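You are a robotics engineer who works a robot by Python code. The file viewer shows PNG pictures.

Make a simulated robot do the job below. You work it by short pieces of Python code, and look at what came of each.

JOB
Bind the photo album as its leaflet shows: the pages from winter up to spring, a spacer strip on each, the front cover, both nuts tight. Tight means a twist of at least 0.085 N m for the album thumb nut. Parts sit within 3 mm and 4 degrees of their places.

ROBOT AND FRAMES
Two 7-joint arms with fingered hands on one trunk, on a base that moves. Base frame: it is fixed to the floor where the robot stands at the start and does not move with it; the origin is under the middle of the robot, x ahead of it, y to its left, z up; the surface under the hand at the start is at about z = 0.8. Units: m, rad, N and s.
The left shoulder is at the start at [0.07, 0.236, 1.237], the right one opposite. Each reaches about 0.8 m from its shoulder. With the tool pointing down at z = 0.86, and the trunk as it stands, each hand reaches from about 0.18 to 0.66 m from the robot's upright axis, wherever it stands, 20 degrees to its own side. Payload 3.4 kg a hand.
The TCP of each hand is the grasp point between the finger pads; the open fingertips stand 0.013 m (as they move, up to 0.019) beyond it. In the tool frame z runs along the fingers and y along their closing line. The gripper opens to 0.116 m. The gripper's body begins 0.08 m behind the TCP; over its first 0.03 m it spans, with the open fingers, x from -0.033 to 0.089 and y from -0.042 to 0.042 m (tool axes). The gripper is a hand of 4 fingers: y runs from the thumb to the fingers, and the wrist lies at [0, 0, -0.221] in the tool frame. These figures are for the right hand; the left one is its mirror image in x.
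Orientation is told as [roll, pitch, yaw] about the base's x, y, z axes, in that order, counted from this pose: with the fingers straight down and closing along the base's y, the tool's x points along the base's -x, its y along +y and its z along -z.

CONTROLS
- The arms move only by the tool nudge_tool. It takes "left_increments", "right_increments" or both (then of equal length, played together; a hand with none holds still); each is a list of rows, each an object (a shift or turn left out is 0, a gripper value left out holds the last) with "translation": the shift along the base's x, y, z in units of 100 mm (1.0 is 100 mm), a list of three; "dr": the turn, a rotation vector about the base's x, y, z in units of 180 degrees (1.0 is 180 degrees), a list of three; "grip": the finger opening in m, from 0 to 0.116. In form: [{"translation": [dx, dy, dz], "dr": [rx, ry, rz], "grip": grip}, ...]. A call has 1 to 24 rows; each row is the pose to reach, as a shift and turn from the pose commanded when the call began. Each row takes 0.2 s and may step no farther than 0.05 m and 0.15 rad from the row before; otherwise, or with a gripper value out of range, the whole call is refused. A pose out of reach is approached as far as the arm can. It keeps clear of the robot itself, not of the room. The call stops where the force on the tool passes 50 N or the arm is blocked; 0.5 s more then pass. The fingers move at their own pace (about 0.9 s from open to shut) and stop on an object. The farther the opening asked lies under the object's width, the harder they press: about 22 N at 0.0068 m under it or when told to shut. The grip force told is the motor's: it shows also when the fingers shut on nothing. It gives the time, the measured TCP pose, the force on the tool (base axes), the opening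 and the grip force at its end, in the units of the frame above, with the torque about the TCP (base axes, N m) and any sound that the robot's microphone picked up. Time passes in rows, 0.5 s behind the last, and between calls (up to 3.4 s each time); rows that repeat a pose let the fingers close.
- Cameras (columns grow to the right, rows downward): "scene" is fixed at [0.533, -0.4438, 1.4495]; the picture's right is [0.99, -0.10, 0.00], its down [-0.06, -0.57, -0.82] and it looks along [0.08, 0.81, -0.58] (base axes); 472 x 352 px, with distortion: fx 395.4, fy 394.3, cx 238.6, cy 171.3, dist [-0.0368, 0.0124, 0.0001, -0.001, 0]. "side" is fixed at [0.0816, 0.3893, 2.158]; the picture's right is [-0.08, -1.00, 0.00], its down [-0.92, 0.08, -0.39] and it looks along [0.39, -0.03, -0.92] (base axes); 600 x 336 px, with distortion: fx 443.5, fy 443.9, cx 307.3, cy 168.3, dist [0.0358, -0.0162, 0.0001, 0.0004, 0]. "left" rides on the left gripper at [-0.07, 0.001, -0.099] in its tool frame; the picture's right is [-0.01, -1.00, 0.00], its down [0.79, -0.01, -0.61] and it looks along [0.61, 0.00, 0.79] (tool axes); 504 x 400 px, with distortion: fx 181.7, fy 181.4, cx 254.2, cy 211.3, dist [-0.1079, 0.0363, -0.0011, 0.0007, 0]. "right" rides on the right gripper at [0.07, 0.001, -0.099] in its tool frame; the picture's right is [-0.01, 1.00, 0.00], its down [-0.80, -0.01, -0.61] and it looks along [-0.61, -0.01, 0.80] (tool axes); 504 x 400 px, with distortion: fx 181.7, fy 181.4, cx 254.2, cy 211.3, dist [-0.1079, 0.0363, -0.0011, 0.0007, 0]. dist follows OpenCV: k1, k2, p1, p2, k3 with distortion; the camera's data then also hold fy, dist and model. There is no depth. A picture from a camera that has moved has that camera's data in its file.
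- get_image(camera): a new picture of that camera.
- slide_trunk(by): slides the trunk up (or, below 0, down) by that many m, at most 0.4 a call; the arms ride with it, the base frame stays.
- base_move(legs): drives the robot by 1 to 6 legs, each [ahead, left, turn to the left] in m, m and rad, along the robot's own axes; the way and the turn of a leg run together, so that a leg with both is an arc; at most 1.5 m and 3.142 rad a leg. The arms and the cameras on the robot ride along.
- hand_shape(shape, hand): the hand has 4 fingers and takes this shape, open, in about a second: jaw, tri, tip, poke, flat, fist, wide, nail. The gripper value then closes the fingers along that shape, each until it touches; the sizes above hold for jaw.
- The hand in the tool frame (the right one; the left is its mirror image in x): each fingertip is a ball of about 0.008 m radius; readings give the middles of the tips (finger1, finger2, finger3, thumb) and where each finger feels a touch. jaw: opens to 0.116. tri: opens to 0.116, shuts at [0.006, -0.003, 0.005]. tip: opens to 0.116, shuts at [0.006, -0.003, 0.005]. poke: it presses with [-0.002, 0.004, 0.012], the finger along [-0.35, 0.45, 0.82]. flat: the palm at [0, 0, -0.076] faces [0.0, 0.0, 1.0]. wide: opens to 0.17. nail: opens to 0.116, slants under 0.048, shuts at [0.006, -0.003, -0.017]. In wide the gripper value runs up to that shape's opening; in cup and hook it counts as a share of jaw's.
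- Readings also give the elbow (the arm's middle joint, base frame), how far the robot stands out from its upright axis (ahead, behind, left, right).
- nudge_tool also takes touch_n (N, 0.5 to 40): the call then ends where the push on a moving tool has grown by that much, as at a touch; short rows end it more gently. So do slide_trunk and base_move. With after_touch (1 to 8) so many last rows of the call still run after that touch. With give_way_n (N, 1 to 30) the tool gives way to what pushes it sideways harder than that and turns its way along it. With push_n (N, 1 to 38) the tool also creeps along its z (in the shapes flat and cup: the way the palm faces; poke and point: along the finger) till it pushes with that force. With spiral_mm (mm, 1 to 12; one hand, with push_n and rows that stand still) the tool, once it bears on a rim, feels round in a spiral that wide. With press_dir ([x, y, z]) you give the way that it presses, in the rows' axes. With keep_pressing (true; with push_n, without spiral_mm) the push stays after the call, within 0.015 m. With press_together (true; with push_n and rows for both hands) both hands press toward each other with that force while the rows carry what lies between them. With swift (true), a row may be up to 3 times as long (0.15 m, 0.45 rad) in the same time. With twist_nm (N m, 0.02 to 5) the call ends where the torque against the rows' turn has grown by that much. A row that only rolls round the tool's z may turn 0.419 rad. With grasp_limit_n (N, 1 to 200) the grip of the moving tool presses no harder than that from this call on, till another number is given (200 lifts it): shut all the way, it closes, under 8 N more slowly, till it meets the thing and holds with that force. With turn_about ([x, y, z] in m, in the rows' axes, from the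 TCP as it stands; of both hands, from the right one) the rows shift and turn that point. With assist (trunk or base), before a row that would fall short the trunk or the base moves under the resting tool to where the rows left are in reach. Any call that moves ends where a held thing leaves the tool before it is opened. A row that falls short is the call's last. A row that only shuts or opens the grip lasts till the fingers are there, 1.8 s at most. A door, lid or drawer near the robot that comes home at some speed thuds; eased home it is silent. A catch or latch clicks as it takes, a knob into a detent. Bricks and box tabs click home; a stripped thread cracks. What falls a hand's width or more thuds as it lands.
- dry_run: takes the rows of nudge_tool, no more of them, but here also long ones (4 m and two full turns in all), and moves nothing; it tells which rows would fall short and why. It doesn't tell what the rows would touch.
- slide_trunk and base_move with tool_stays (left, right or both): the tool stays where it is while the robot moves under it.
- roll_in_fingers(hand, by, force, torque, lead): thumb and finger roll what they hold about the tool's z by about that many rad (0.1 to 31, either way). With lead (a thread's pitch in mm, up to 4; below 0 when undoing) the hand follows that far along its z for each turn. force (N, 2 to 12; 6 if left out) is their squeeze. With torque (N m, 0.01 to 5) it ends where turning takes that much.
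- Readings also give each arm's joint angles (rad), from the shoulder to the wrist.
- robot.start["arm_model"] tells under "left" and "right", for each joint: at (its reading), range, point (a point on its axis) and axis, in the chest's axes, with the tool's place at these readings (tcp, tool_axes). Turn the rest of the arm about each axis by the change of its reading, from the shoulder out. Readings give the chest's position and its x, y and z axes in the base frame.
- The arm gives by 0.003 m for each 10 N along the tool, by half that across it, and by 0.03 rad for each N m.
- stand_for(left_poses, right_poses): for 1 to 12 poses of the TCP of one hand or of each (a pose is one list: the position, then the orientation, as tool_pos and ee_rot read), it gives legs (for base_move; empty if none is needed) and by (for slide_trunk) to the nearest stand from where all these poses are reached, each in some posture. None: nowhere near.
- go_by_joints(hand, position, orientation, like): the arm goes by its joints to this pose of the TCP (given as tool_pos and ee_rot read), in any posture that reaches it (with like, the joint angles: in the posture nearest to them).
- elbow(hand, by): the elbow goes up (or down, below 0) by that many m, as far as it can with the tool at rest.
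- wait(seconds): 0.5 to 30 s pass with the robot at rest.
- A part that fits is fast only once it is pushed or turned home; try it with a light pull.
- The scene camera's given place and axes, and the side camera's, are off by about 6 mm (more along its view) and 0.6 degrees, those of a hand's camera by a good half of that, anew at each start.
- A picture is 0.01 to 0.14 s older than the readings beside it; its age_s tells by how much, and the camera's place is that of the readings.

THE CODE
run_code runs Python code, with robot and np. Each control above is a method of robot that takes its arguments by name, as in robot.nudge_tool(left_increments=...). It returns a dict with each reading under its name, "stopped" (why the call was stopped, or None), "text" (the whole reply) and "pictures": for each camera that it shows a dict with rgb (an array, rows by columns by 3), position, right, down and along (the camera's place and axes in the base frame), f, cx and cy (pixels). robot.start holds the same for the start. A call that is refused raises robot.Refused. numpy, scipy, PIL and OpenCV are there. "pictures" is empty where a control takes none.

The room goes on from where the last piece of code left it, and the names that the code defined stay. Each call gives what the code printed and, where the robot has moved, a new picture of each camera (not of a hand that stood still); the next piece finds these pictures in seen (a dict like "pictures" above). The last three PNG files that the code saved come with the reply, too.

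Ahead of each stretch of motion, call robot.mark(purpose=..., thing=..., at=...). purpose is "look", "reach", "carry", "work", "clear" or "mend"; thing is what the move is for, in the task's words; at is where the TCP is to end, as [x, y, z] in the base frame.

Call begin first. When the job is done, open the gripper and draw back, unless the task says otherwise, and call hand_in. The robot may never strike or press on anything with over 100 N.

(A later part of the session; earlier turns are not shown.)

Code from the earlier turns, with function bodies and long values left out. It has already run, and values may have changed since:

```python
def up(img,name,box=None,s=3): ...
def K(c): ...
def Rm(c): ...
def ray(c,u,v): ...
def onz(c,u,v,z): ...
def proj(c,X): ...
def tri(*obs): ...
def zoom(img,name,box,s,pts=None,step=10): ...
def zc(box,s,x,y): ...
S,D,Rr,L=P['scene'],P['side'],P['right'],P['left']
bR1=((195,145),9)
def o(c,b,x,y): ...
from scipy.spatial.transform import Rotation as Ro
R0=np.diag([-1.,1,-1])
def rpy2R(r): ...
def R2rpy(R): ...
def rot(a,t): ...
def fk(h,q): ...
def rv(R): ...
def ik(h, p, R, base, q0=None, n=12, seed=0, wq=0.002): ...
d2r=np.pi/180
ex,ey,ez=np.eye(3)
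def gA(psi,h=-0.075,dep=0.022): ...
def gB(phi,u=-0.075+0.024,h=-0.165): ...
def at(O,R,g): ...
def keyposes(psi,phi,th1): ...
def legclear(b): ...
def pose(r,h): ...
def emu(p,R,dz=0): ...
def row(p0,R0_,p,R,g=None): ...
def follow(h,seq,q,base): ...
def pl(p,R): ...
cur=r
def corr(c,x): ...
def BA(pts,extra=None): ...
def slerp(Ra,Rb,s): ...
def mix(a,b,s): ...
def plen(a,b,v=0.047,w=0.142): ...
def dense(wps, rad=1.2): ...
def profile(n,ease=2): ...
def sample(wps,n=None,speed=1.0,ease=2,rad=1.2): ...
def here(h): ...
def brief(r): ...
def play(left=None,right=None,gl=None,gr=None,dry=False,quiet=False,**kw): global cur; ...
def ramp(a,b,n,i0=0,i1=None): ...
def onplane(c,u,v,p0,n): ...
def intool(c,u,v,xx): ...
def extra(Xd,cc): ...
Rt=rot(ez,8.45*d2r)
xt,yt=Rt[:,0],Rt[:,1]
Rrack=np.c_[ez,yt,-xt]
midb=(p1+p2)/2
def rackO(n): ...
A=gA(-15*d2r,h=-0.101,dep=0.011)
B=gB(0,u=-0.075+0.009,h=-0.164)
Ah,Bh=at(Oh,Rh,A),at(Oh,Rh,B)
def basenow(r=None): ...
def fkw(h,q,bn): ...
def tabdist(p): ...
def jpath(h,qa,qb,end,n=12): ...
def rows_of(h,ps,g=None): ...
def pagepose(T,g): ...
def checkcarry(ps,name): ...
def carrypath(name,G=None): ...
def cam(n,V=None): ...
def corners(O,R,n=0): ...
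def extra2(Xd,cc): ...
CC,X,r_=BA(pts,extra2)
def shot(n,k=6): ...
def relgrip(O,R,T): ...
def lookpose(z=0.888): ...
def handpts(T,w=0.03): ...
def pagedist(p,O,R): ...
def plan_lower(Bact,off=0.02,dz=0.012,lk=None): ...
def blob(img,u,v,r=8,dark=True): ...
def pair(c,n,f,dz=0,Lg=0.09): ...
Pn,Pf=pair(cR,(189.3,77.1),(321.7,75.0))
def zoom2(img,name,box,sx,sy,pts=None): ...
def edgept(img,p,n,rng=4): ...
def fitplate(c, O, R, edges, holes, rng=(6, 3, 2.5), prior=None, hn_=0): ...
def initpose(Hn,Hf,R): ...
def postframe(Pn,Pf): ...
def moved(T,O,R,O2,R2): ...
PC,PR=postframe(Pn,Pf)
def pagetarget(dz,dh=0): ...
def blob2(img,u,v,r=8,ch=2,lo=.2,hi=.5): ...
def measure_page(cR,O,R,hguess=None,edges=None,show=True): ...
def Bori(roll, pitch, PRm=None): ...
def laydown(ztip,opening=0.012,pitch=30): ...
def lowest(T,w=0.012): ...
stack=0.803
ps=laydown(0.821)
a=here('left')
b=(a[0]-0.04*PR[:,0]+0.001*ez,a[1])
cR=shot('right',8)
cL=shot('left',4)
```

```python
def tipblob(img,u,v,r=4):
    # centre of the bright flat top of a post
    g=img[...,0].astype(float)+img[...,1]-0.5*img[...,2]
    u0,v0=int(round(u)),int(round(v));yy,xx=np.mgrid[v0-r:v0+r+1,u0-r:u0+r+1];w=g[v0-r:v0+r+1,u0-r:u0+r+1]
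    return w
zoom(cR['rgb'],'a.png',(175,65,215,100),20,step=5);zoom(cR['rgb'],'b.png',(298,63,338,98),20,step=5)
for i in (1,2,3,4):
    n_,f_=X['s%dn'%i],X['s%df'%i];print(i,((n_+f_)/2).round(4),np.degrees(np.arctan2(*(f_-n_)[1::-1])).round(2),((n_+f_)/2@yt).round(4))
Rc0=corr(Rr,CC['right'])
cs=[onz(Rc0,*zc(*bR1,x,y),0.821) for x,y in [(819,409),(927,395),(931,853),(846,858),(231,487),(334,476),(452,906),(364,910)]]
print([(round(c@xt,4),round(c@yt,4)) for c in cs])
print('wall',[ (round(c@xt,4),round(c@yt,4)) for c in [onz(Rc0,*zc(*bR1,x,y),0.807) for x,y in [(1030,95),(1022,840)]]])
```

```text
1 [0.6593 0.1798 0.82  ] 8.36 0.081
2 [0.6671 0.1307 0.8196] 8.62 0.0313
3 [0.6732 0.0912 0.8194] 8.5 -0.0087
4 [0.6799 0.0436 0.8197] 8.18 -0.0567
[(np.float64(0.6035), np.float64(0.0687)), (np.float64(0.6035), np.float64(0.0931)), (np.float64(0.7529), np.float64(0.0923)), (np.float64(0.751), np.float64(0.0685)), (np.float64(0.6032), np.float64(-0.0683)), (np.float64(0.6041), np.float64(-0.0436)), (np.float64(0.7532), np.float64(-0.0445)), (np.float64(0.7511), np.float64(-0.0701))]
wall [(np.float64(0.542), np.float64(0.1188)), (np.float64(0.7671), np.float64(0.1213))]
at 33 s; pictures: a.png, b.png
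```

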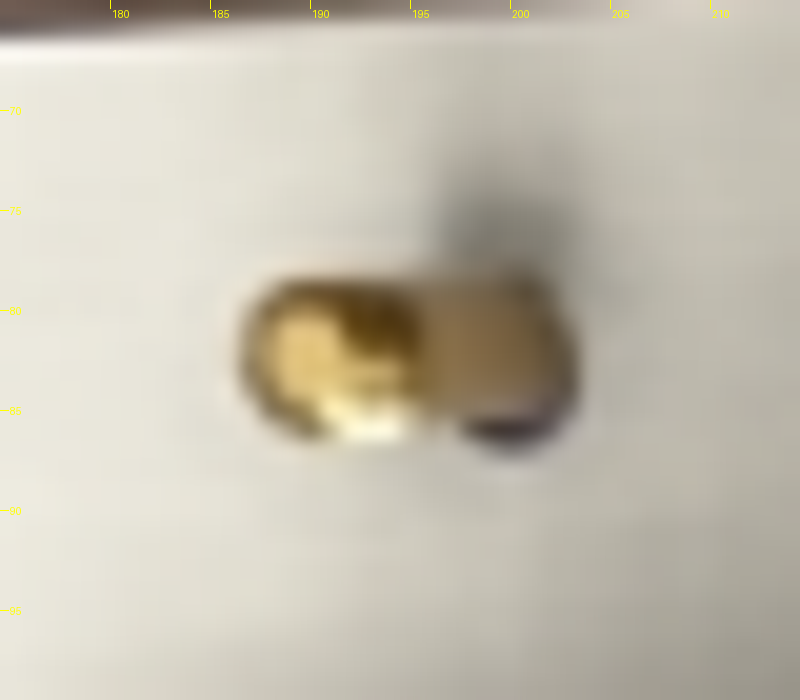

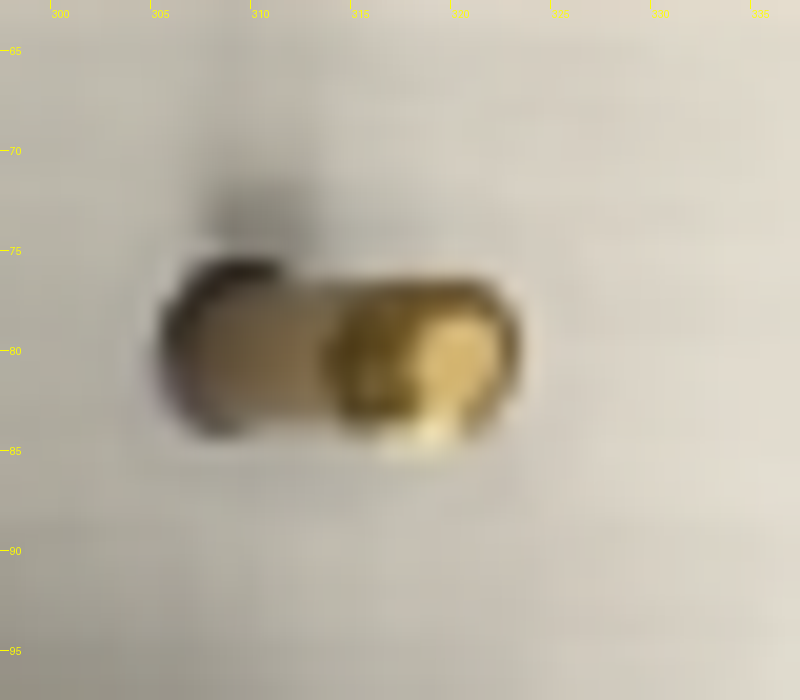

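```python
Pn,Pf=pair(cR,(189.9,82.3),(320.4,80.4));print(Pn.round(4),Pf.round(4));
Pn,Pf=onz(cR,189.9,82.3,0.8338),onz(cR,320.4,80.4,0.8338);PC,PR=postframe(Pn,Pf)
SC={i:(X['s%dn'%i]+X['s%df'%i])/2 for i in (1,2,3,4)}
Rs=Rt@R0
def tostrip(i,z=0.865,dy=0):
    a=here('right');p=SC[i].copy()+dy*yt;p[2]=z
    return [a,(np.array([0.555,0.56,1.005]),slerp(a[1],Rs,0.2),1.3),(np.array([0.645,min(p[1]+0.07,0.15),1.005]),slerp(a[1],Rs,0.9),1.3),(p,Rs)]
def rackclear(ps,w=0.035,extra=None):
    best=9;c0=midb@xt;c1=midb@yt
    for i in range(len(ps)-1):
      for t in (0,.33,.66):
        T=mix(ps[i],ps[i+1],t);P_=handpts(T,w);rad=np.array([0.008,0.0105,0.012]*4+[0.02])
        if extra is not None: P_=np.r_[P_,T[0]+extra@T[1].T];rad=np.r_[rad,np.zeros(len(extra))]
        q=P_@Rt
        for lo,hi in (([c0-0.05,c1-0.105,0.8],[c0+0.14,c1+0.105,0.96]),([c0-0.06,c1-0.114,0.8],[c0+0.15,c1+0.114,0.868])):
            d=np.linalg.norm(np.maximum(np.maximum(lo-q,q-np.array(hi)),0),axis=1)-rad;best=min(best,d.min())
    return best
ps=sample(tostrip(4));print(len(ps),rackclear([here('right')]+ps))
if play(right=ps,dry=True) and rackclear([here('right')]+ps)>0.015:
    robot.mark(purpose="reach",thing="spacer strip",at=(SC[4]+0.004*ez).tolist())
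    r=play(right=ps,gr=0.036)
```

```text
[0.491  0.6866 0.8331] [0.5801 0.6738 0.8331]
18 0.031999999999999924
18 rows: every row is in reach
  err right [-2.9 -1.2  0.8] [ 0.0051 -0.0003  0.0005]
t 38.2 stopped: None
  left [0.4187, 0.5318, 0.8379] [1.049, -0.14, -1.64] F [0.5, -0.2, 0.0] T [0.0, -0.01, -0.04] w 0.0148 gf 0.2 q [-0.597, 0.087, -0.85, 1.962, 2.189, 0.527, -2.32]
  right [0.677, 0.0424, 0.8658] [0.005, -0.001, 0.148] F [0.2, 0.7, -0.3] T [0.02, 0.0, 0.0] w 0.036 gf 0.1 q [1.019, 1.464, -1.454, 1.145, 1.705, -1.154, -1.719]
  | right joints allow a turn about the tool's z of: [4.712, -1.222]
at 38 s; pictures: scene, right, side
```

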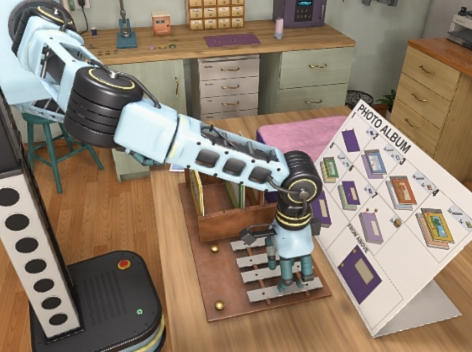

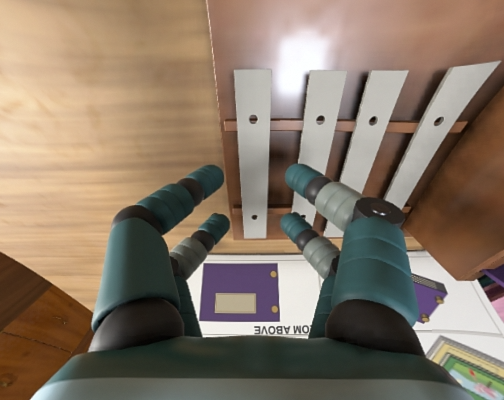

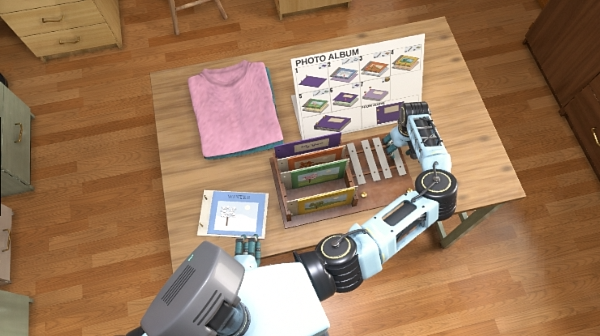

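```python
cR=shot('right',8)
zoom(cR['rgb'],'a.png',(205,55,365,250),6)
def stripedges(skip=None):
    return [((-0.072,0.012,0),(-0.03,0.012,0),7),((-0.072,-0.012,0),(-0.03,-0.012,0),7),((0.03,0.012,0),(0.072,0.012,0),5),((0.03,-0.012,0),(0.072,-0.012,0),5),((-0.075,-0.008,0),(-0.075,0.008,0),5),((0.075,-0.008,0),(0.075,0.008,0),5)]
def measure_strip(c,O,R,holes=(),edges=None,rng=(5,3,2)):
    R_in=R.copy()
    pr=lambda O2,R2:[ (R2[2,1]-R_in[2,1])/0.003,(R2[2,0]-R_in[2,0])/0.003]
    O,R,E,res=fitplate(c,O,R,edges or stripedges(),list(holes),rng=rng,prior=pr)
    print('strip top',O.round(4),'euler',np.degrees(Ro.from_matrix(R).as_euler('xyz')).round(2),'rms',np.sqrt(np.mean(res[:len(E)]**2)).round(2),len(E))
    return O,R,E
Os,Rs_,E=measure_strip(cR,SC[4]+0.001*ez,Rt)
pT,RT=pose(cur,'right');print('in tool',((Os-pT)@RT).round(4))
zoom(cR['rgb'],'a.png',(205,55,365,250),6,pts=E)
print(pair(cR,blob(cR['rgb'],253,119,7),blob(cR['rgb'],254,216.5,5)))
zoom(cR['rgb'],'b.png',(190,255,460,345),5)
```

```text
strip top [0.6803 0.042  0.8186] euler [-0.01  0.01  8.48] rms 1.09 34
in tool [-0.0032 -0.0011  0.0472]
(array([0.63568043, 0.03536476, 0.81866941]), array([0.72473163, 0.0483987 , 0.81866941]))
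at 38 s; pictures: a.png, b.png
```

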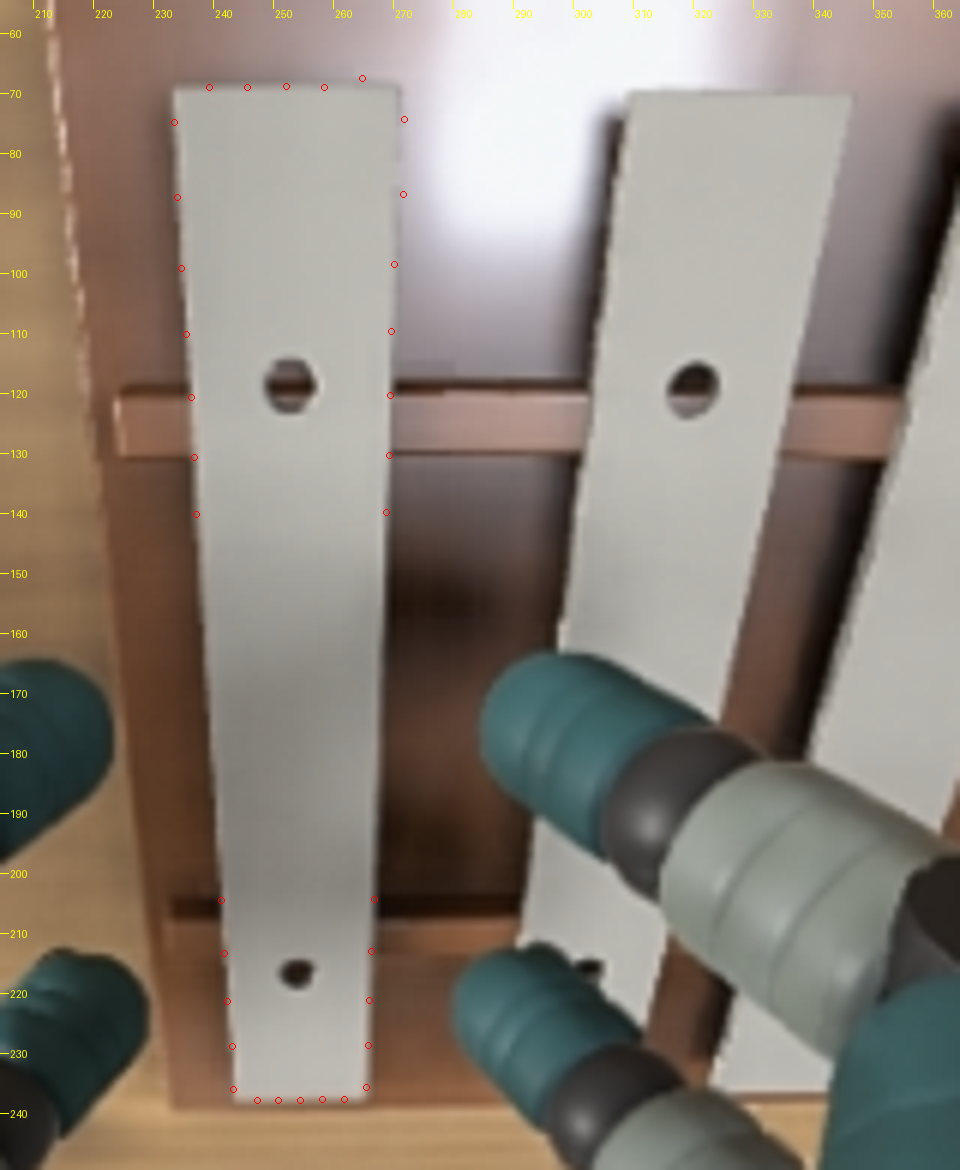

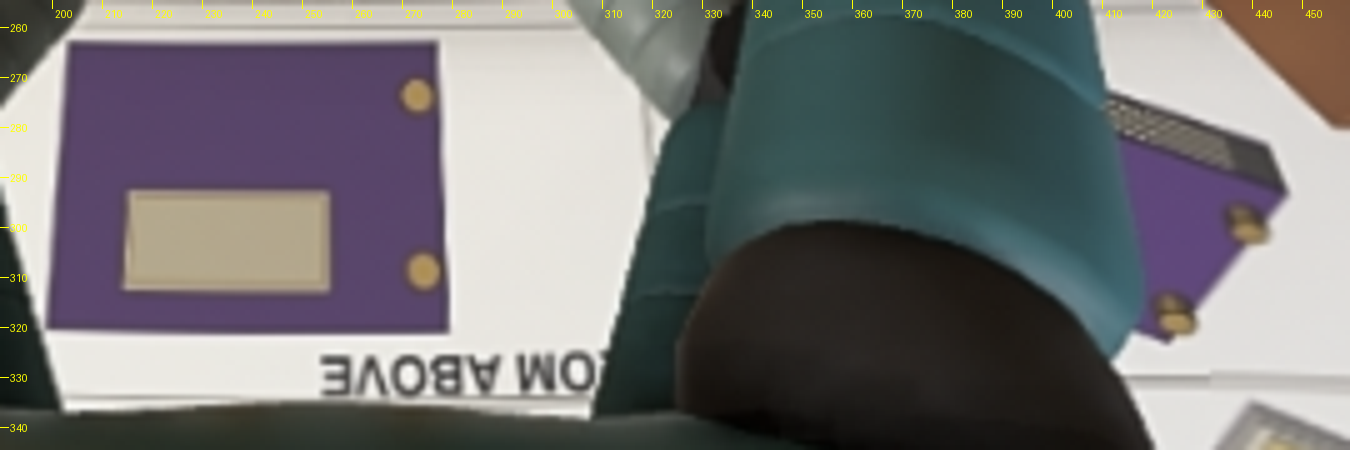

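```python
def stripgrasp(Os,Rs_,dy=0):
    a=here('right');m=pose(cur,'right')
    yaw=np.arctan2(Rs_[1,0],Rs_[0,0]);Rg=rot(ez,yaw)@R0
    tgt=Os+dy*Rs_[:,1]+(-0.0010+0.0007+0.0045)*ez
    return (a[0]+tgt-m[0],Rg@m[1].T@a[1])
a=here('right');g=stripgrasp(Os,Rs_)
ps=sample([a,(g[0]+0.015*ez,g[1],0.3),g],speed=0.3);n=len(ps)
robot.mark(purpose="reach",thing="spacer strip",at=g[0].tolist())
r=play(right=ps+[g]*3,gr=[0.034]*(n+1)+[0.020]*2)
print(r['right_fingertips'])
```

```text
err right [-1.6  0.1 -0.2] [ 0.0082 -0.0008 -0.0015]
t 41.1 stopped: None
  left [0.4187, 0.5318, 0.838] [1.049, -0.14, -1.64] F [-0.1, 0.2, 0.3] T [0.02, 0.0, 0.01] w 0.0148 gf 0.0 q [-0.597, 0.086, -0.846, 1.951, 2.182, 0.52, -2.311]
  right [0.6817, 0.0434, 0.8218] [0.003, -0.001, 0.146] F [-0.3, -0.5, 1.8] T [-0.04, -0.02, -0.04] w 0.026 gf 18.6 q [0.983, 1.353, -1.541, 1.0, 1.778, -1.045, -1.778]
  | left_mean force: [-0.03, 0.15, -0.08]
  | right_mean force: [0.1, 0.02, 1.53]
  | right_touch: [[0.0189, 0.0107, 0.0027], [-0.0188, 0.0117, 0.0032], [-0.0185, -0.0126, 0.0045], [0.0192, -0.0131, 0.003]]
  | right joints allow a turn about the tool's z of: [4.712, -1.222]
[[0.019, 0.0162, 0.0036], [-0.019, 0.0162, 0.0033], [-0.0194, -0.0183, 0.0041], [0.0193, -0.0183, 0.0029]]
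at 41 s; pictures: scene, right, side
```

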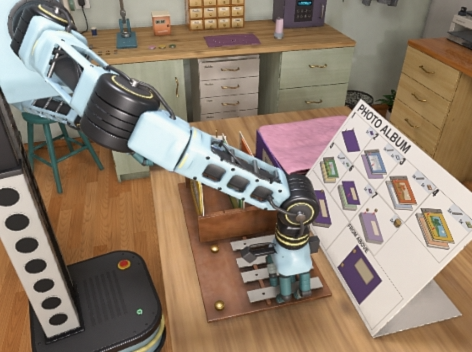

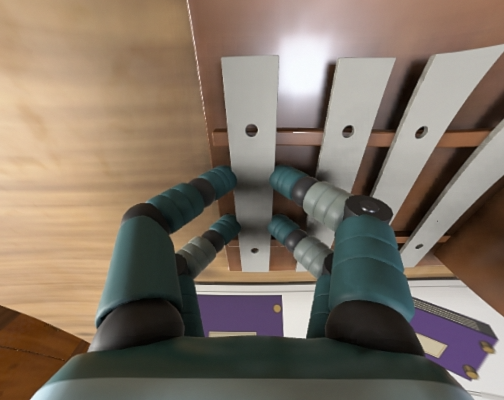

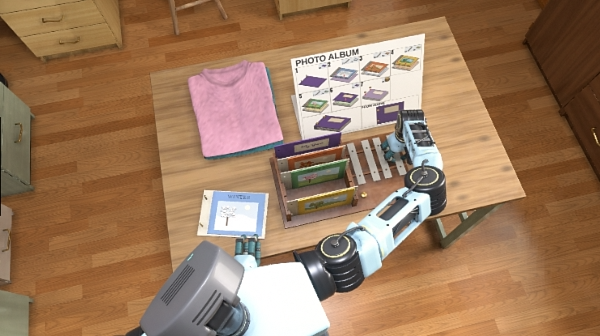

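```python
SP=np.array([[x,y,0.005] for x in (-0.075,0,0.075) for y in (-0.012,0.012)])
def carrystrip(off=0.019,z=0.846):
    a=here('right');Rq=PR@R0;p=PC-off*PR[:,1];p[2]=z
    return [a,(a[0]+0.04*ez,a[1],0.5),(np.array([0.645,min(a[0][1]+0.05,0.15),1.005]),slerp(a[1],Rq,0.15),1.3),(np.array([0.555,0.59,1.005]),slerp(a[1],Rq,0.9),1.3),(p+0.03*ez,Rq,0.5),(p,Rq)]
ps=sample(carrystrip(),ease=3);cl=rackclear([here('right')]+ps,0.024,SP);print(len(ps),cl)
if play(right=ps,dry=True) and cl>0.015:
    robot.mark(purpose="carry",thing="spacer strip",at=(PC-0.012*ez).tolist())
    r=play(right=ps)
    cR=shot('right',8);zoom(cR['rgb'],'a.png',(205,45,335,280),5,pts=proj(cR,[Pn,Pf]))
```

```text
22 0.031920737513510884
22 rows: every row is in reach
  err right [-0.7  0.6 -1. ] [ 0.0047 -0.0027  0.0023]
t 46.6 stopped: None
  left [0.4196, 0.5328, 0.8384] [1.049, -0.142, -1.64] F [0.8, -0.4, 0.3] T [-0.01, -0.01, 0.0] w 0.0148 gf 0.0 q [-0.599, 0.084, -0.852, 1.96, 2.183, 0.527, -2.318]
  right [0.5321, 0.662, 0.845] [0.005, -0.002, -0.141] F [0.7, -0.7, 0.5] T [0.04, 0.02, 0.03] w 0.0254 gf 17.9 q [1.143, 0.227, -1.559, 1.421, 1.164, -1.422, 0.141]
  | right_touch: [[0.0197, 0.0106, 0.0027], [-0.0192, 0.0124, 0.0029], [-0.0187, -0.0116, 0.0031], [0.0192, -0.0127, 0.003]]
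  | right joints allow a turn about the tool's z of: [3.316, -3.142]
at 47 s; pictures: scene, right, side, a.png
```

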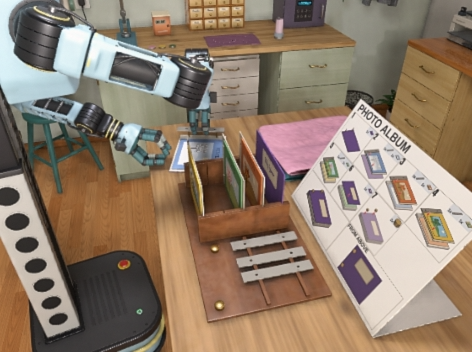

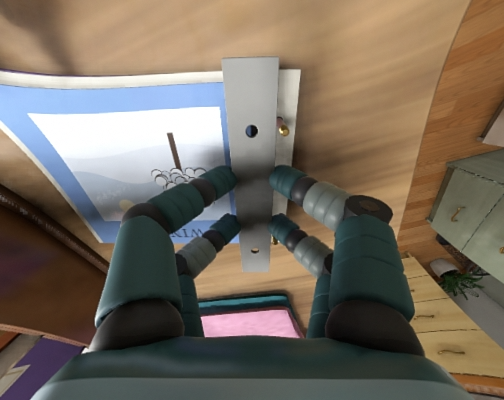

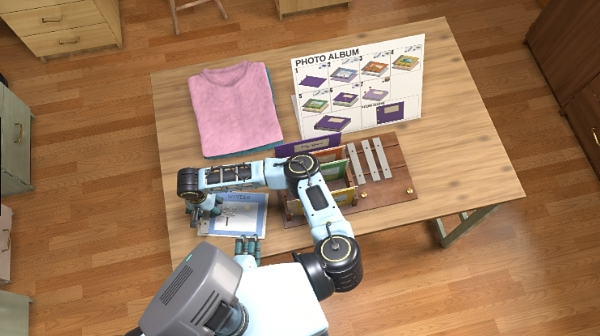

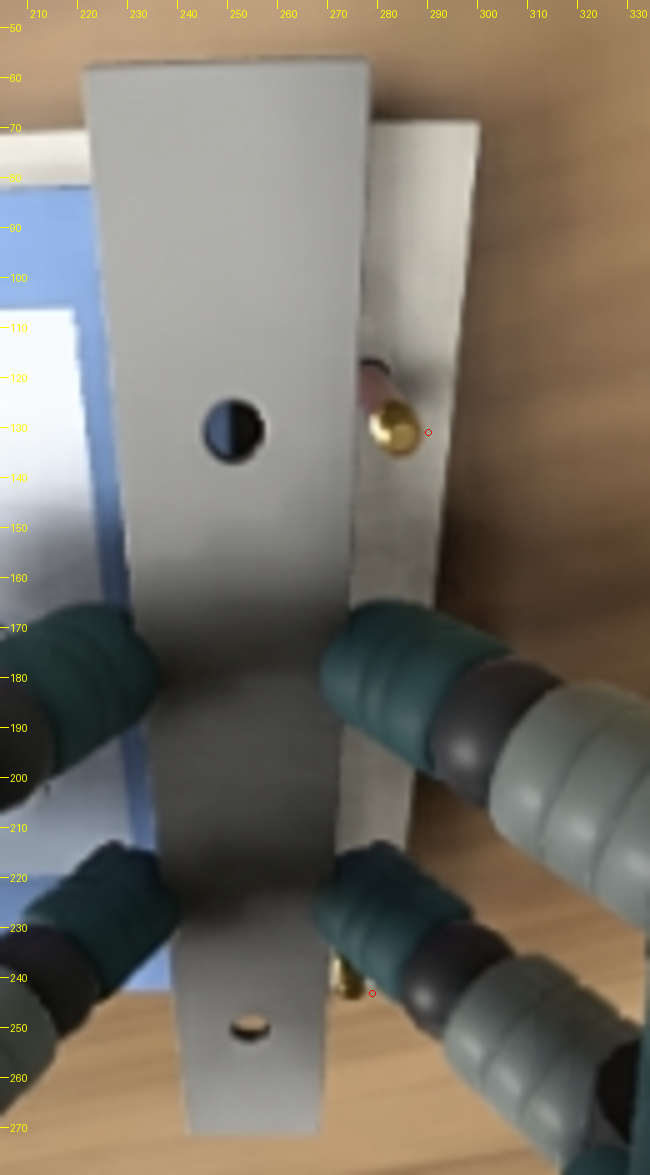

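```python
zoom(cR['rgb'],'a.png',(238,110,298,145),18,step=5);zoom(cR['rgb'],'b.png',(238,228,298,263),18,step=5)
pT,RT=pose(cur,'right')
SE=[((-0.072,0.012,0),(-0.03,0.012,0),7),((-0.072,-0.012,0),(-0.03,-0.012,0),7),((0.045,0.012,0),(0.072,0.012,0),5),((0.04,-0.012,0),(0.072,-0.012,0),5),((-0.075,-0.008,0),(-0.075,0.008,0),5),((0.075,-0.008,0),(0.075,0.008,0),5)]
Os,Rs_,E=measure_strip(cR,pT+RT@[0,-0.001,0.002],RT@R0,edges=SE);print('in tool',((Os-pT)@RT).round(4))
print(proj(cR,[Os+Rs_@[-0.045,0,0],Os+Rs_@[0.045,0,0],Os+Rs_@[-0.045,0,-0.003],Os+Rs_@[0.045,0,-0.003]]).round(2))
zoom(cR['rgb'],'c.png',(205,45,335,280),5,pts=E)
```

```text
strip top [0.5306 0.6598 0.8426] euler [ 0.3   0.13 -7.65] rms 0.88 34
in tool [ 0.0012 -0.0024  0.0024]
[[251.39 130.95]
 [254.75 250.1 ]
 [251.46 129.54]
 [254.74 247.25]]
at 47 s; pictures: a.png, b.png, c.png
```

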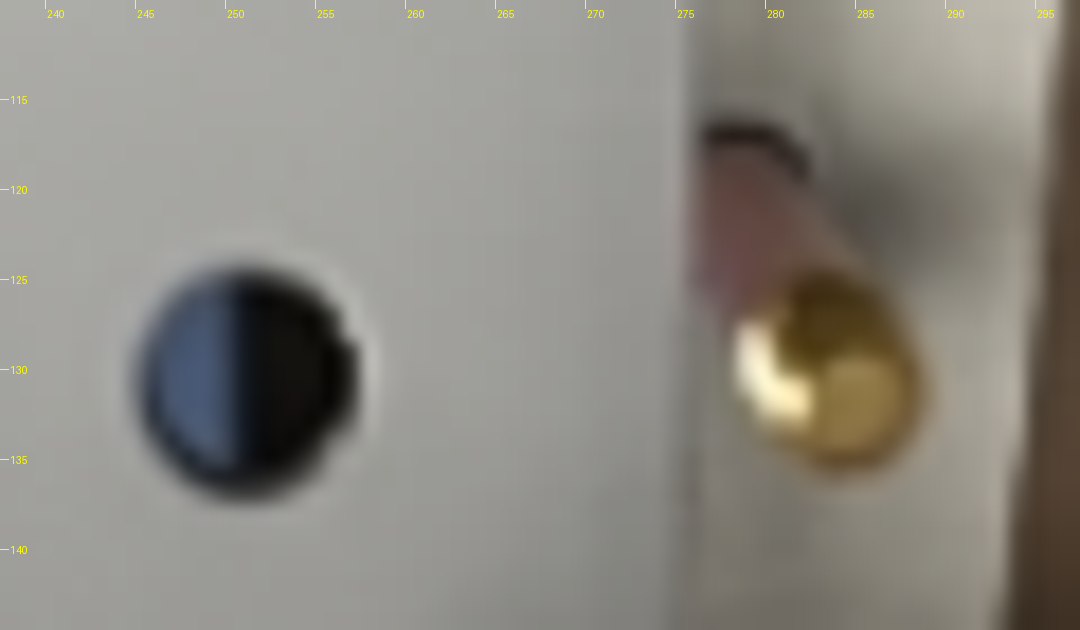

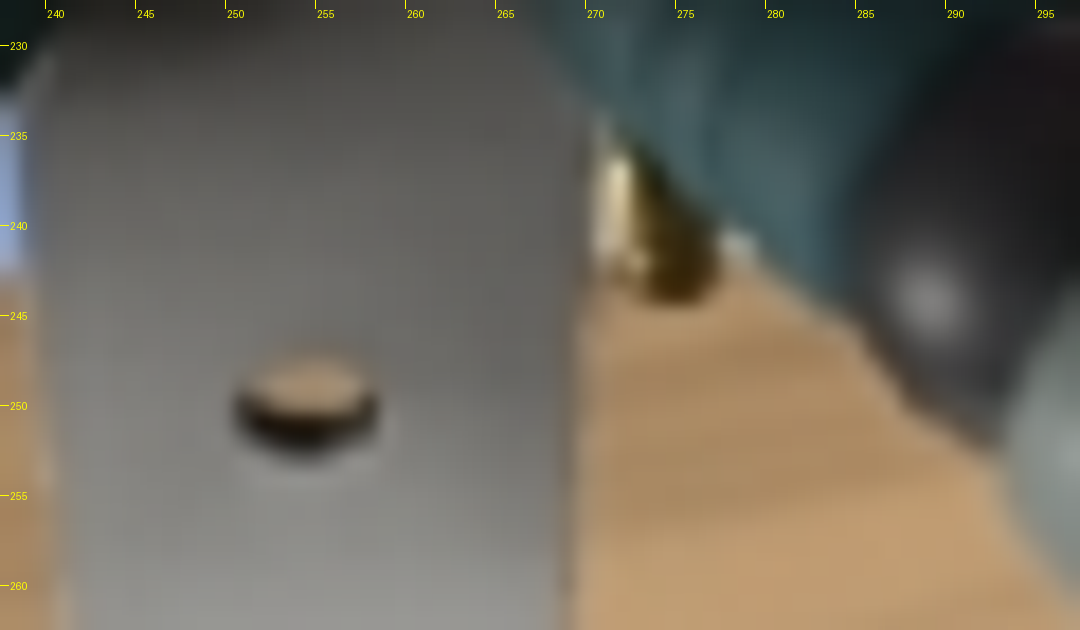

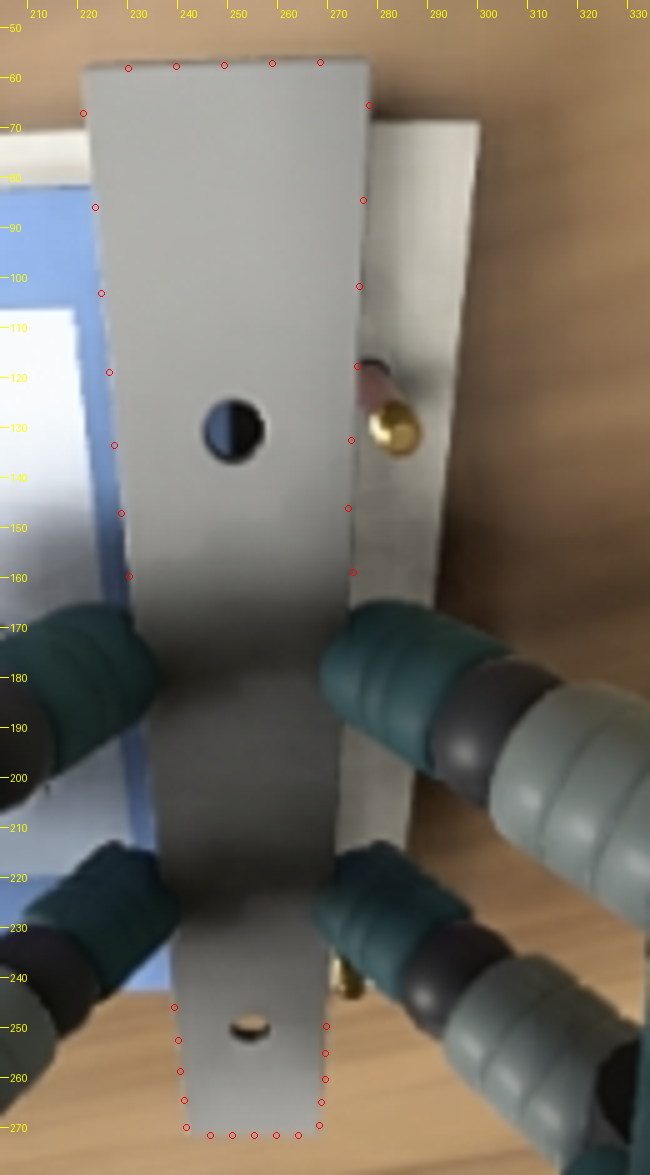

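```python
Hn,Hf=pair(cR,(251.1,130.9),(254.5,250.2));Pn,Pf=pair(cR,(284.9,131.9),(274.8,243.3));PC,PR=postframe(Pn,Pf)
print(Hn.round(4),Hf.round(4),Pn.round(4),Pf.round(4),((Hn-Pn)@PR*1000).round(1),((Hf-Pf)@PR*1000).round(1))
HC,HR=postframe(Hn,Hf)
a=here('right');m=pose(cur,'right')
def strip_to(dz):
    T=moved(m,HC,HR,PC+(dz+0.003)*ez,PR);return (a[0]+T[0]-m[0],T[1]@m[1].T@a[1])
w1=strip_to(0.005);w2=strip_to(0.002)
r=play(right=[mix(a,w1,.35),mix(a,w1,.8),w1,w2,w2])
def stripcheck():
    global cR
    cR=shot('right',8);zoom(cR['rgb'],'a.png',(228,110,288,145),14,step=5,pts=proj(cR,[Pn,Pf]));zoom(cR['rgb'],'b.png',(228,228,288,263),14,step=5,pts=proj(cR,[Pn,Pf]))
stripcheck()
```

```text
[0.486  0.6657 0.8426] [0.5752 0.6537 0.8426] [0.4916 0.6837 0.8328] [0.5806 0.6703 0.8328] [ -2.8 -18.7   9.8] [ -2.8 -17.3   9.8]
  err right [-2.1 -0.6 -1.1] [ 0.004  -0.0006  0.0015]
t 48.0 stopped: None
  left [0.4197, 0.5328, 0.8384] [1.049, -0.142, -1.64] F [0.2, -0.3, -0.2] T [-0.01, 0.04, -0.04] w 0.0148 gf 0.2 q [-0.599, 0.082, -0.846, 1.95, 2.176, 0.52, -2.309]
  right [0.5362, 0.6781, 0.8401] [0.004, 0.0, -0.157] F [0.9, -0.4, 0.3] T [-0.01, -0.02, 0.03] w 0.0254 gf 17.8 q [1.145, 0.152, -1.569, 1.302, 1.176, -1.398, 0.12]
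  | right_touch: [[0.0189, 0.011, 0.0042], [-0.0186, 0.012, 0.0031], [-0.0196, -0.0118, 0.0038], [0.0196, -0.013, 0.0032]]
  | right joints allow a turn about the tool's z of: [3.316, -3.142]
at 48 s; pictures: scene, right, side, a.png, b.png
```

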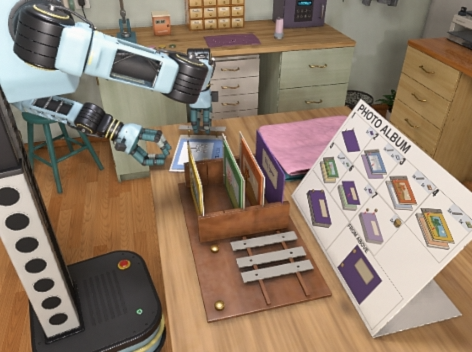

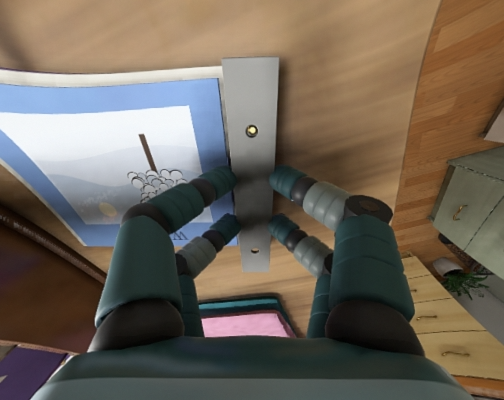

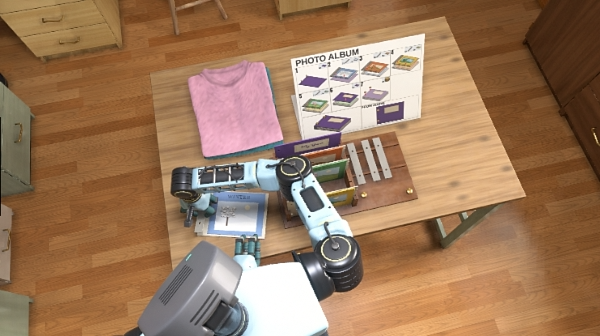

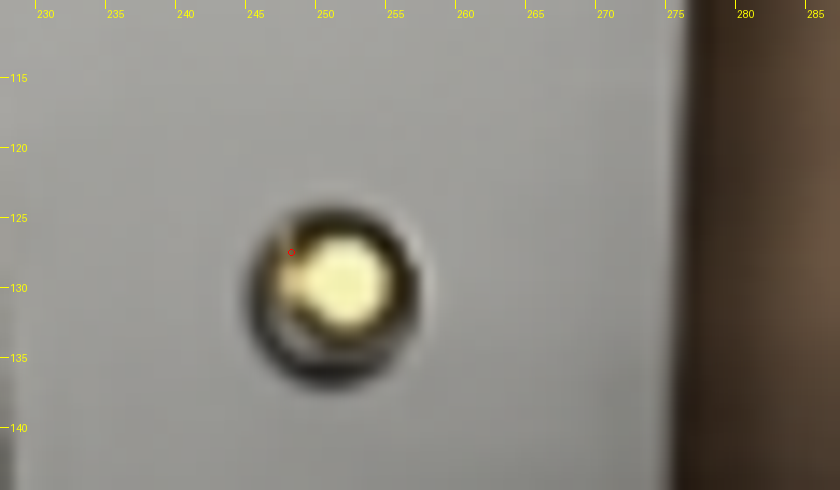

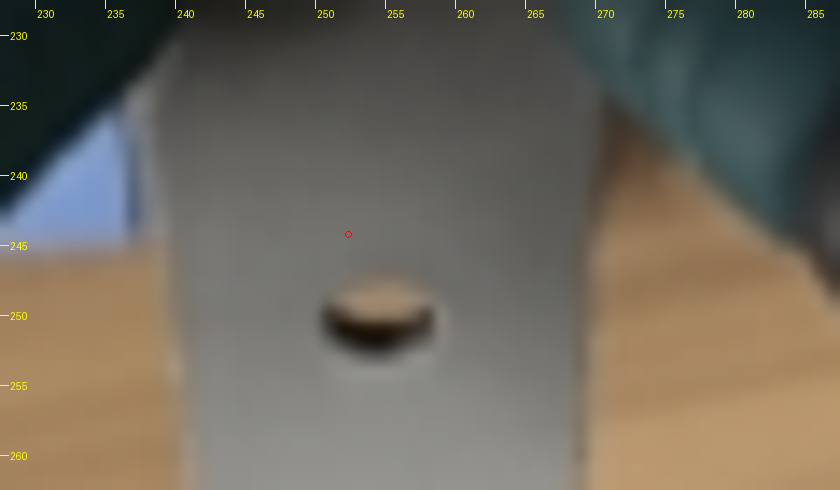

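```python
a=here('right');b0=(a[0]+0.0004*PR[:,1]+0.0003*PR[:,0]-0.001*ez,a[1]);b=(b0[0]-0.018*ez,a[1])
r=play(right=[b0]+[mix(b0,b,s) for s in (0.2,0.4,0.6,0.8,1)],touch_n=3)
stripcheck()
```

```text
err right [-1.9  0.4  1.5] [ 0.004  -0.0006  0.0015]
t 49.9 stopped: None
  left [0.4196, 0.5328, 0.8384] [1.049, -0.142, -1.64] F [0.3, 0.4, -1.1] T [0.01, 0.0, 0.02] w 0.0148 gf 0.1 q [-0.599, 0.082, -0.846, 1.95, 2.176, 0.52, -2.309]
  right [0.5368, 0.6795, 0.8237] [0.004, 0.0, -0.157] F [-0.1, -0.2, -0.2] T [-0.03, 0.0, 0.01] w 0.0248 gf 15.9 q [1.115, 0.133, -1.581, 1.25, 1.157, -1.363, 0.099]
  | right_touch: [[0.0194, 0.011, 0.0034], [-0.0193, 0.0112, 0.0036], [-0.0199, -0.0127, 0.0041], [0.0188, -0.0126, 0.0026]]
  | right joints allow a turn about the tool's z of: [3.316, -3.142]
at 50 s; pictures: scene, right, side, a.png, b.png
```

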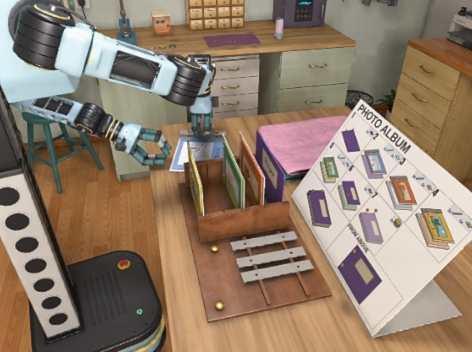

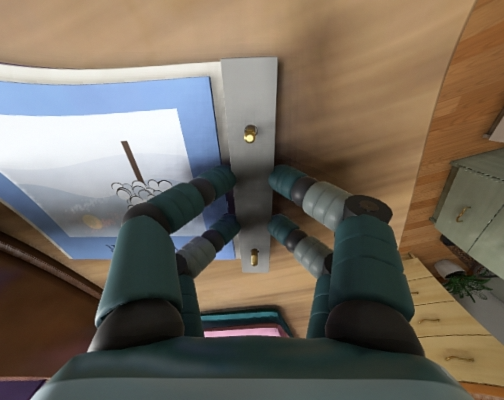

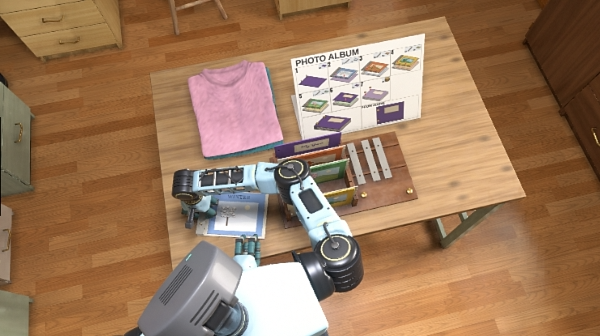

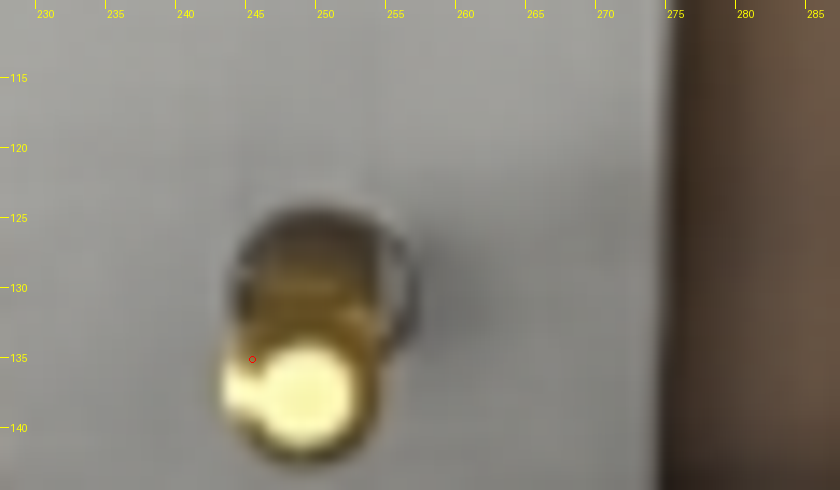

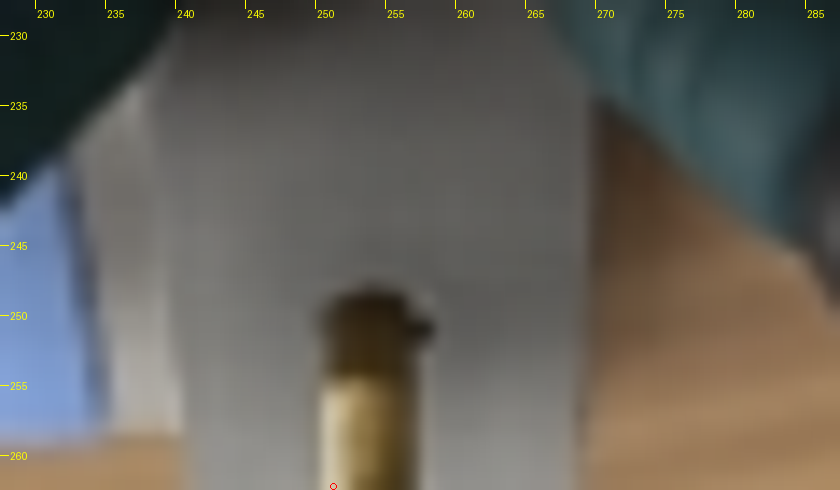

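```python
a=here('right');b=(a[0]-0.002*ez,a[1]);c_=(a[0]+0.035*ez,a[1])
robot.mark(purpose="clear",thing="spacer strip",at=c_[0].tolist())
r=play(right=[b,b,b,mix(b,c_,.4),c_],gr=[0.020,0.034,0.034,0.034,0.034])
cR=shot('right',6);cL=shot('left',6)
zoom(cR['rgb'],'a.png',(195,55,305,250),6);zoom(cL['rgb'],'b.png',(195,225,285,310),12)
```

```text
err right [-2.3  1.   1.1] [ 0.0049 -0.0008  0.0015]
t 52.2 stopped: None
  left [0.4196, 0.5328, 0.8384] [1.049, -0.142, -1.64] F [0.3, 0.1, 0.3] T [0.01, -0.01, 0.02] w 0.0148 gf 0.0 q [-0.599, 0.082, -0.846, 1.95, 2.176, 0.52, -2.309]
  right [0.5364, 0.6801, 0.8583] [0.005, 0.0, -0.157] F [-0.4, 0.1, -0.2] T [0.02, 0.02, 0.0] w 0.0334 gf 0.0 q [1.161, 0.166, -1.541, 1.34, 1.182, -1.436, 0.131]
  | right joints allow a turn about the tool's z of: [3.316, -3.142]
at 52 s; pictures: scene, right, side, a.png, b.png
```

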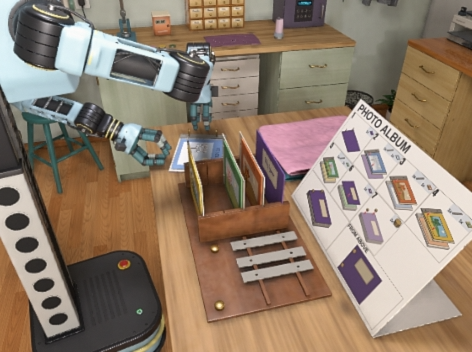

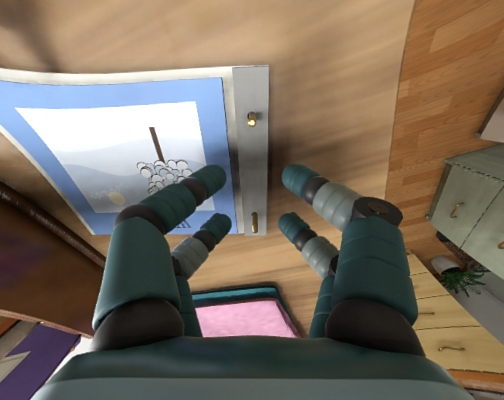

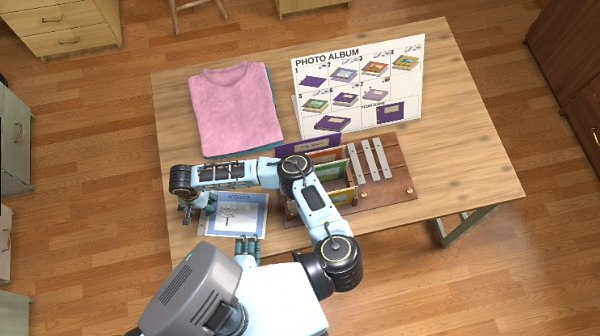

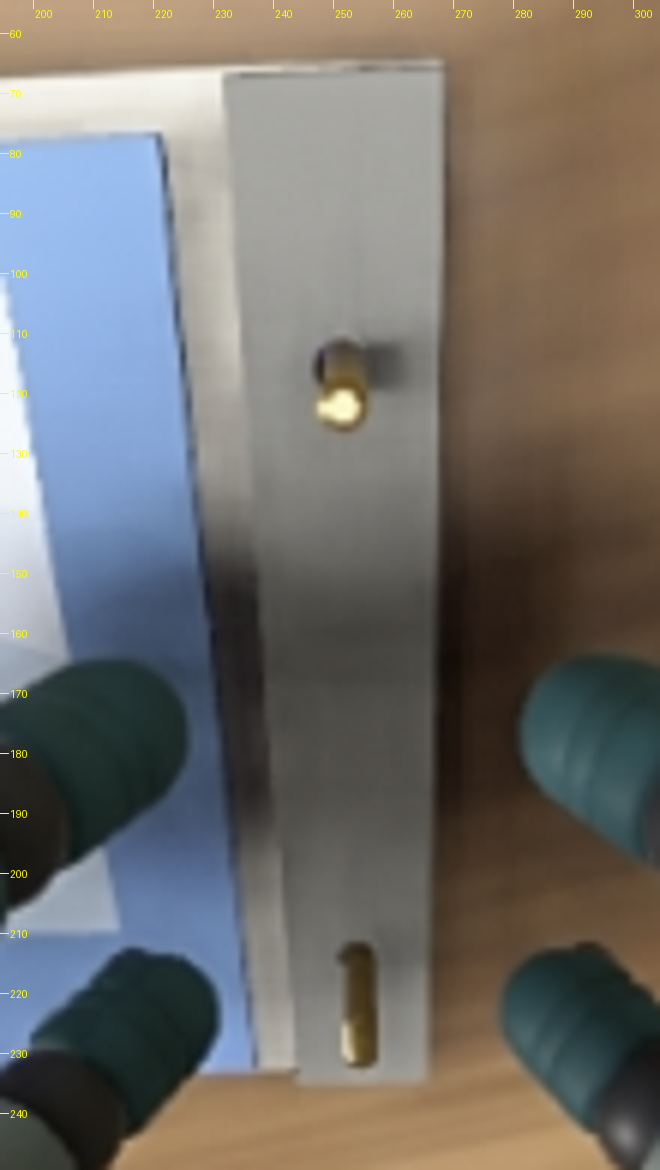

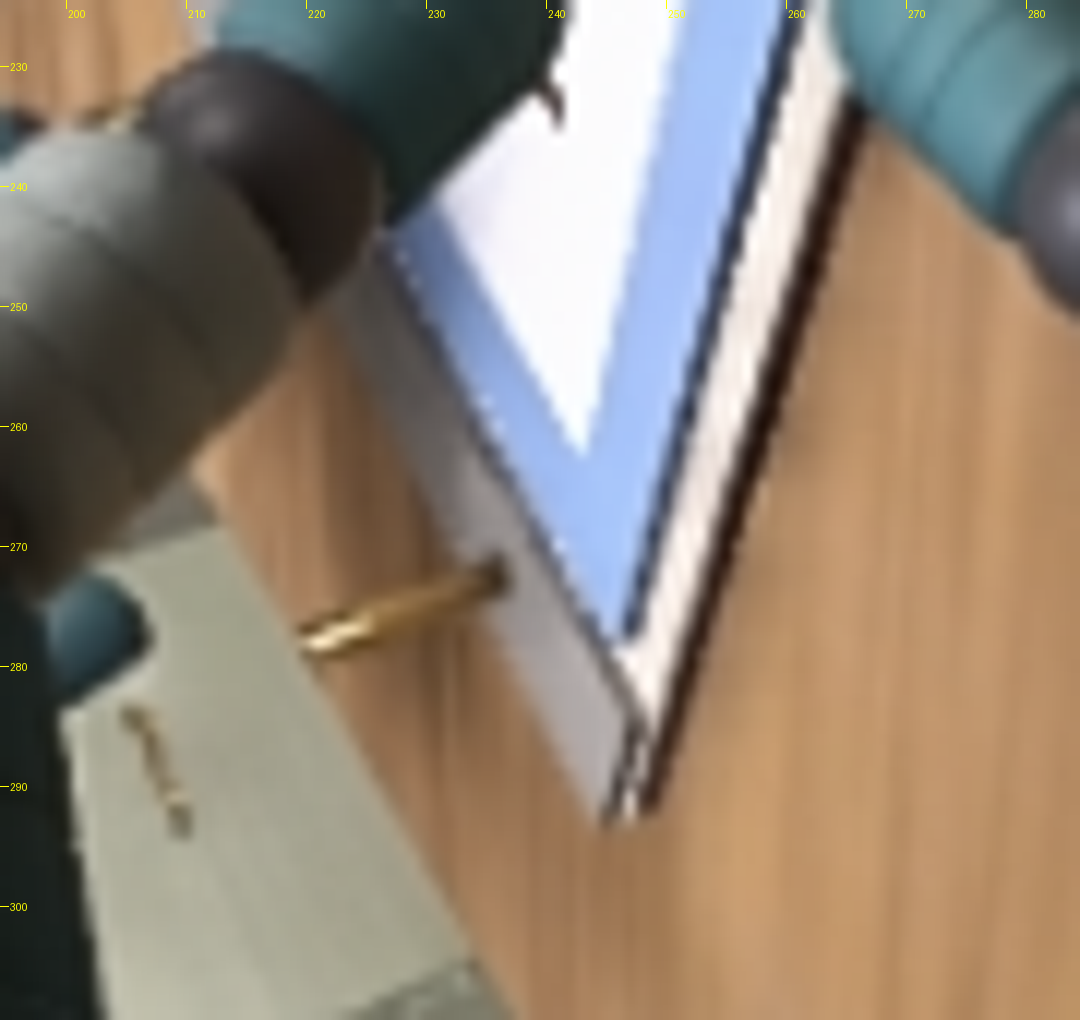

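```python
Pn,Pf=pair(cR,(251.5,122.2),(254.3,231.2));PC,PR=postframe(Pn,Pf);print(Pn.round(4),Pf.round(4))
Os,Rs_,E=measure_strip(cR,PC-0.025*ez,PR);print('strip top below tips',(PC[2]-Os[2]).round(4))
Bready=(Bh[0]-0.055*Bh[1][:,2],Bh[1])
for nm in ('orange','yellow','green','cover'):
    ps=sample(carrypath(nm),speed=0.75,ease=3)
    print(nm,checkcarry(ps,nm).round(3),min(pagedist(handpts(Bready),*pagepose(mix(ps[i],ps[i+1],t),A)) for i in range(len(ps)-1) for t in (0,.5)).round(3))
def topage(nm):
    G=at(rackO(nm),Rrack,A);pre=(G[0]+0.042*ez,G[1]);a=here('right')
    return sample([a,(np.array([0.5*(a[0][0]+pre[0][0])-0.01,0.57,1.01]),slerp(a[1],pre[1],0.5),1.5),(pre[0]+0.02*ez+0.03*yt,pre[1],0.6),pre]),G
psR,G=topage('orange')
a=here('left');psL=sample([a,(a[0]+np.array([-0.025,0,0.05]),slerp(a[1],Bready[1],0.2)),Bready],speed=0.8)
def handsdist(psL,psR):
    n=max(len(psL),len(psR));best=9
    for i in range(n):
        TL_,TR_=psL[min(i,len(psL)-1)],psR[min(i,len(psR)-1)]
        Pa,Pb=handpts(TL_),np.r_[handpts(TR_),[TR_[0]-0.15*TR_[1][:,2],TR_[0]-0.22*TR_[1][:,2]]]
        best=min(best,np.linalg.norm(Pa[:,None]-Pb[None],axis=2).min())
    return best
print(len(psR),len(psL),rackclear(psR),handsdist(psL,psR),min(lowest(p,0.02) for p in psL))
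ok=play(left=psL,right=psR,dry=True)
```

```text
[0.4919 0.6847 0.833 ] [0.5809 0.6714 0.833 ]
strip top [0.536  0.678  0.8064] euler [ 0.   -1.45 -8.26] rms 0.66 34
strip top below tips 0.0266
orange 0.021 0.048
yellow 0.021 0.047
green 0.021 0.047
cover 0.021 0.048
13 13 0.01594942845234027 0.12287781799125713 0.8123811662657333
13 rows: every row is in reach
at 52 s; pictures: scene, side
```

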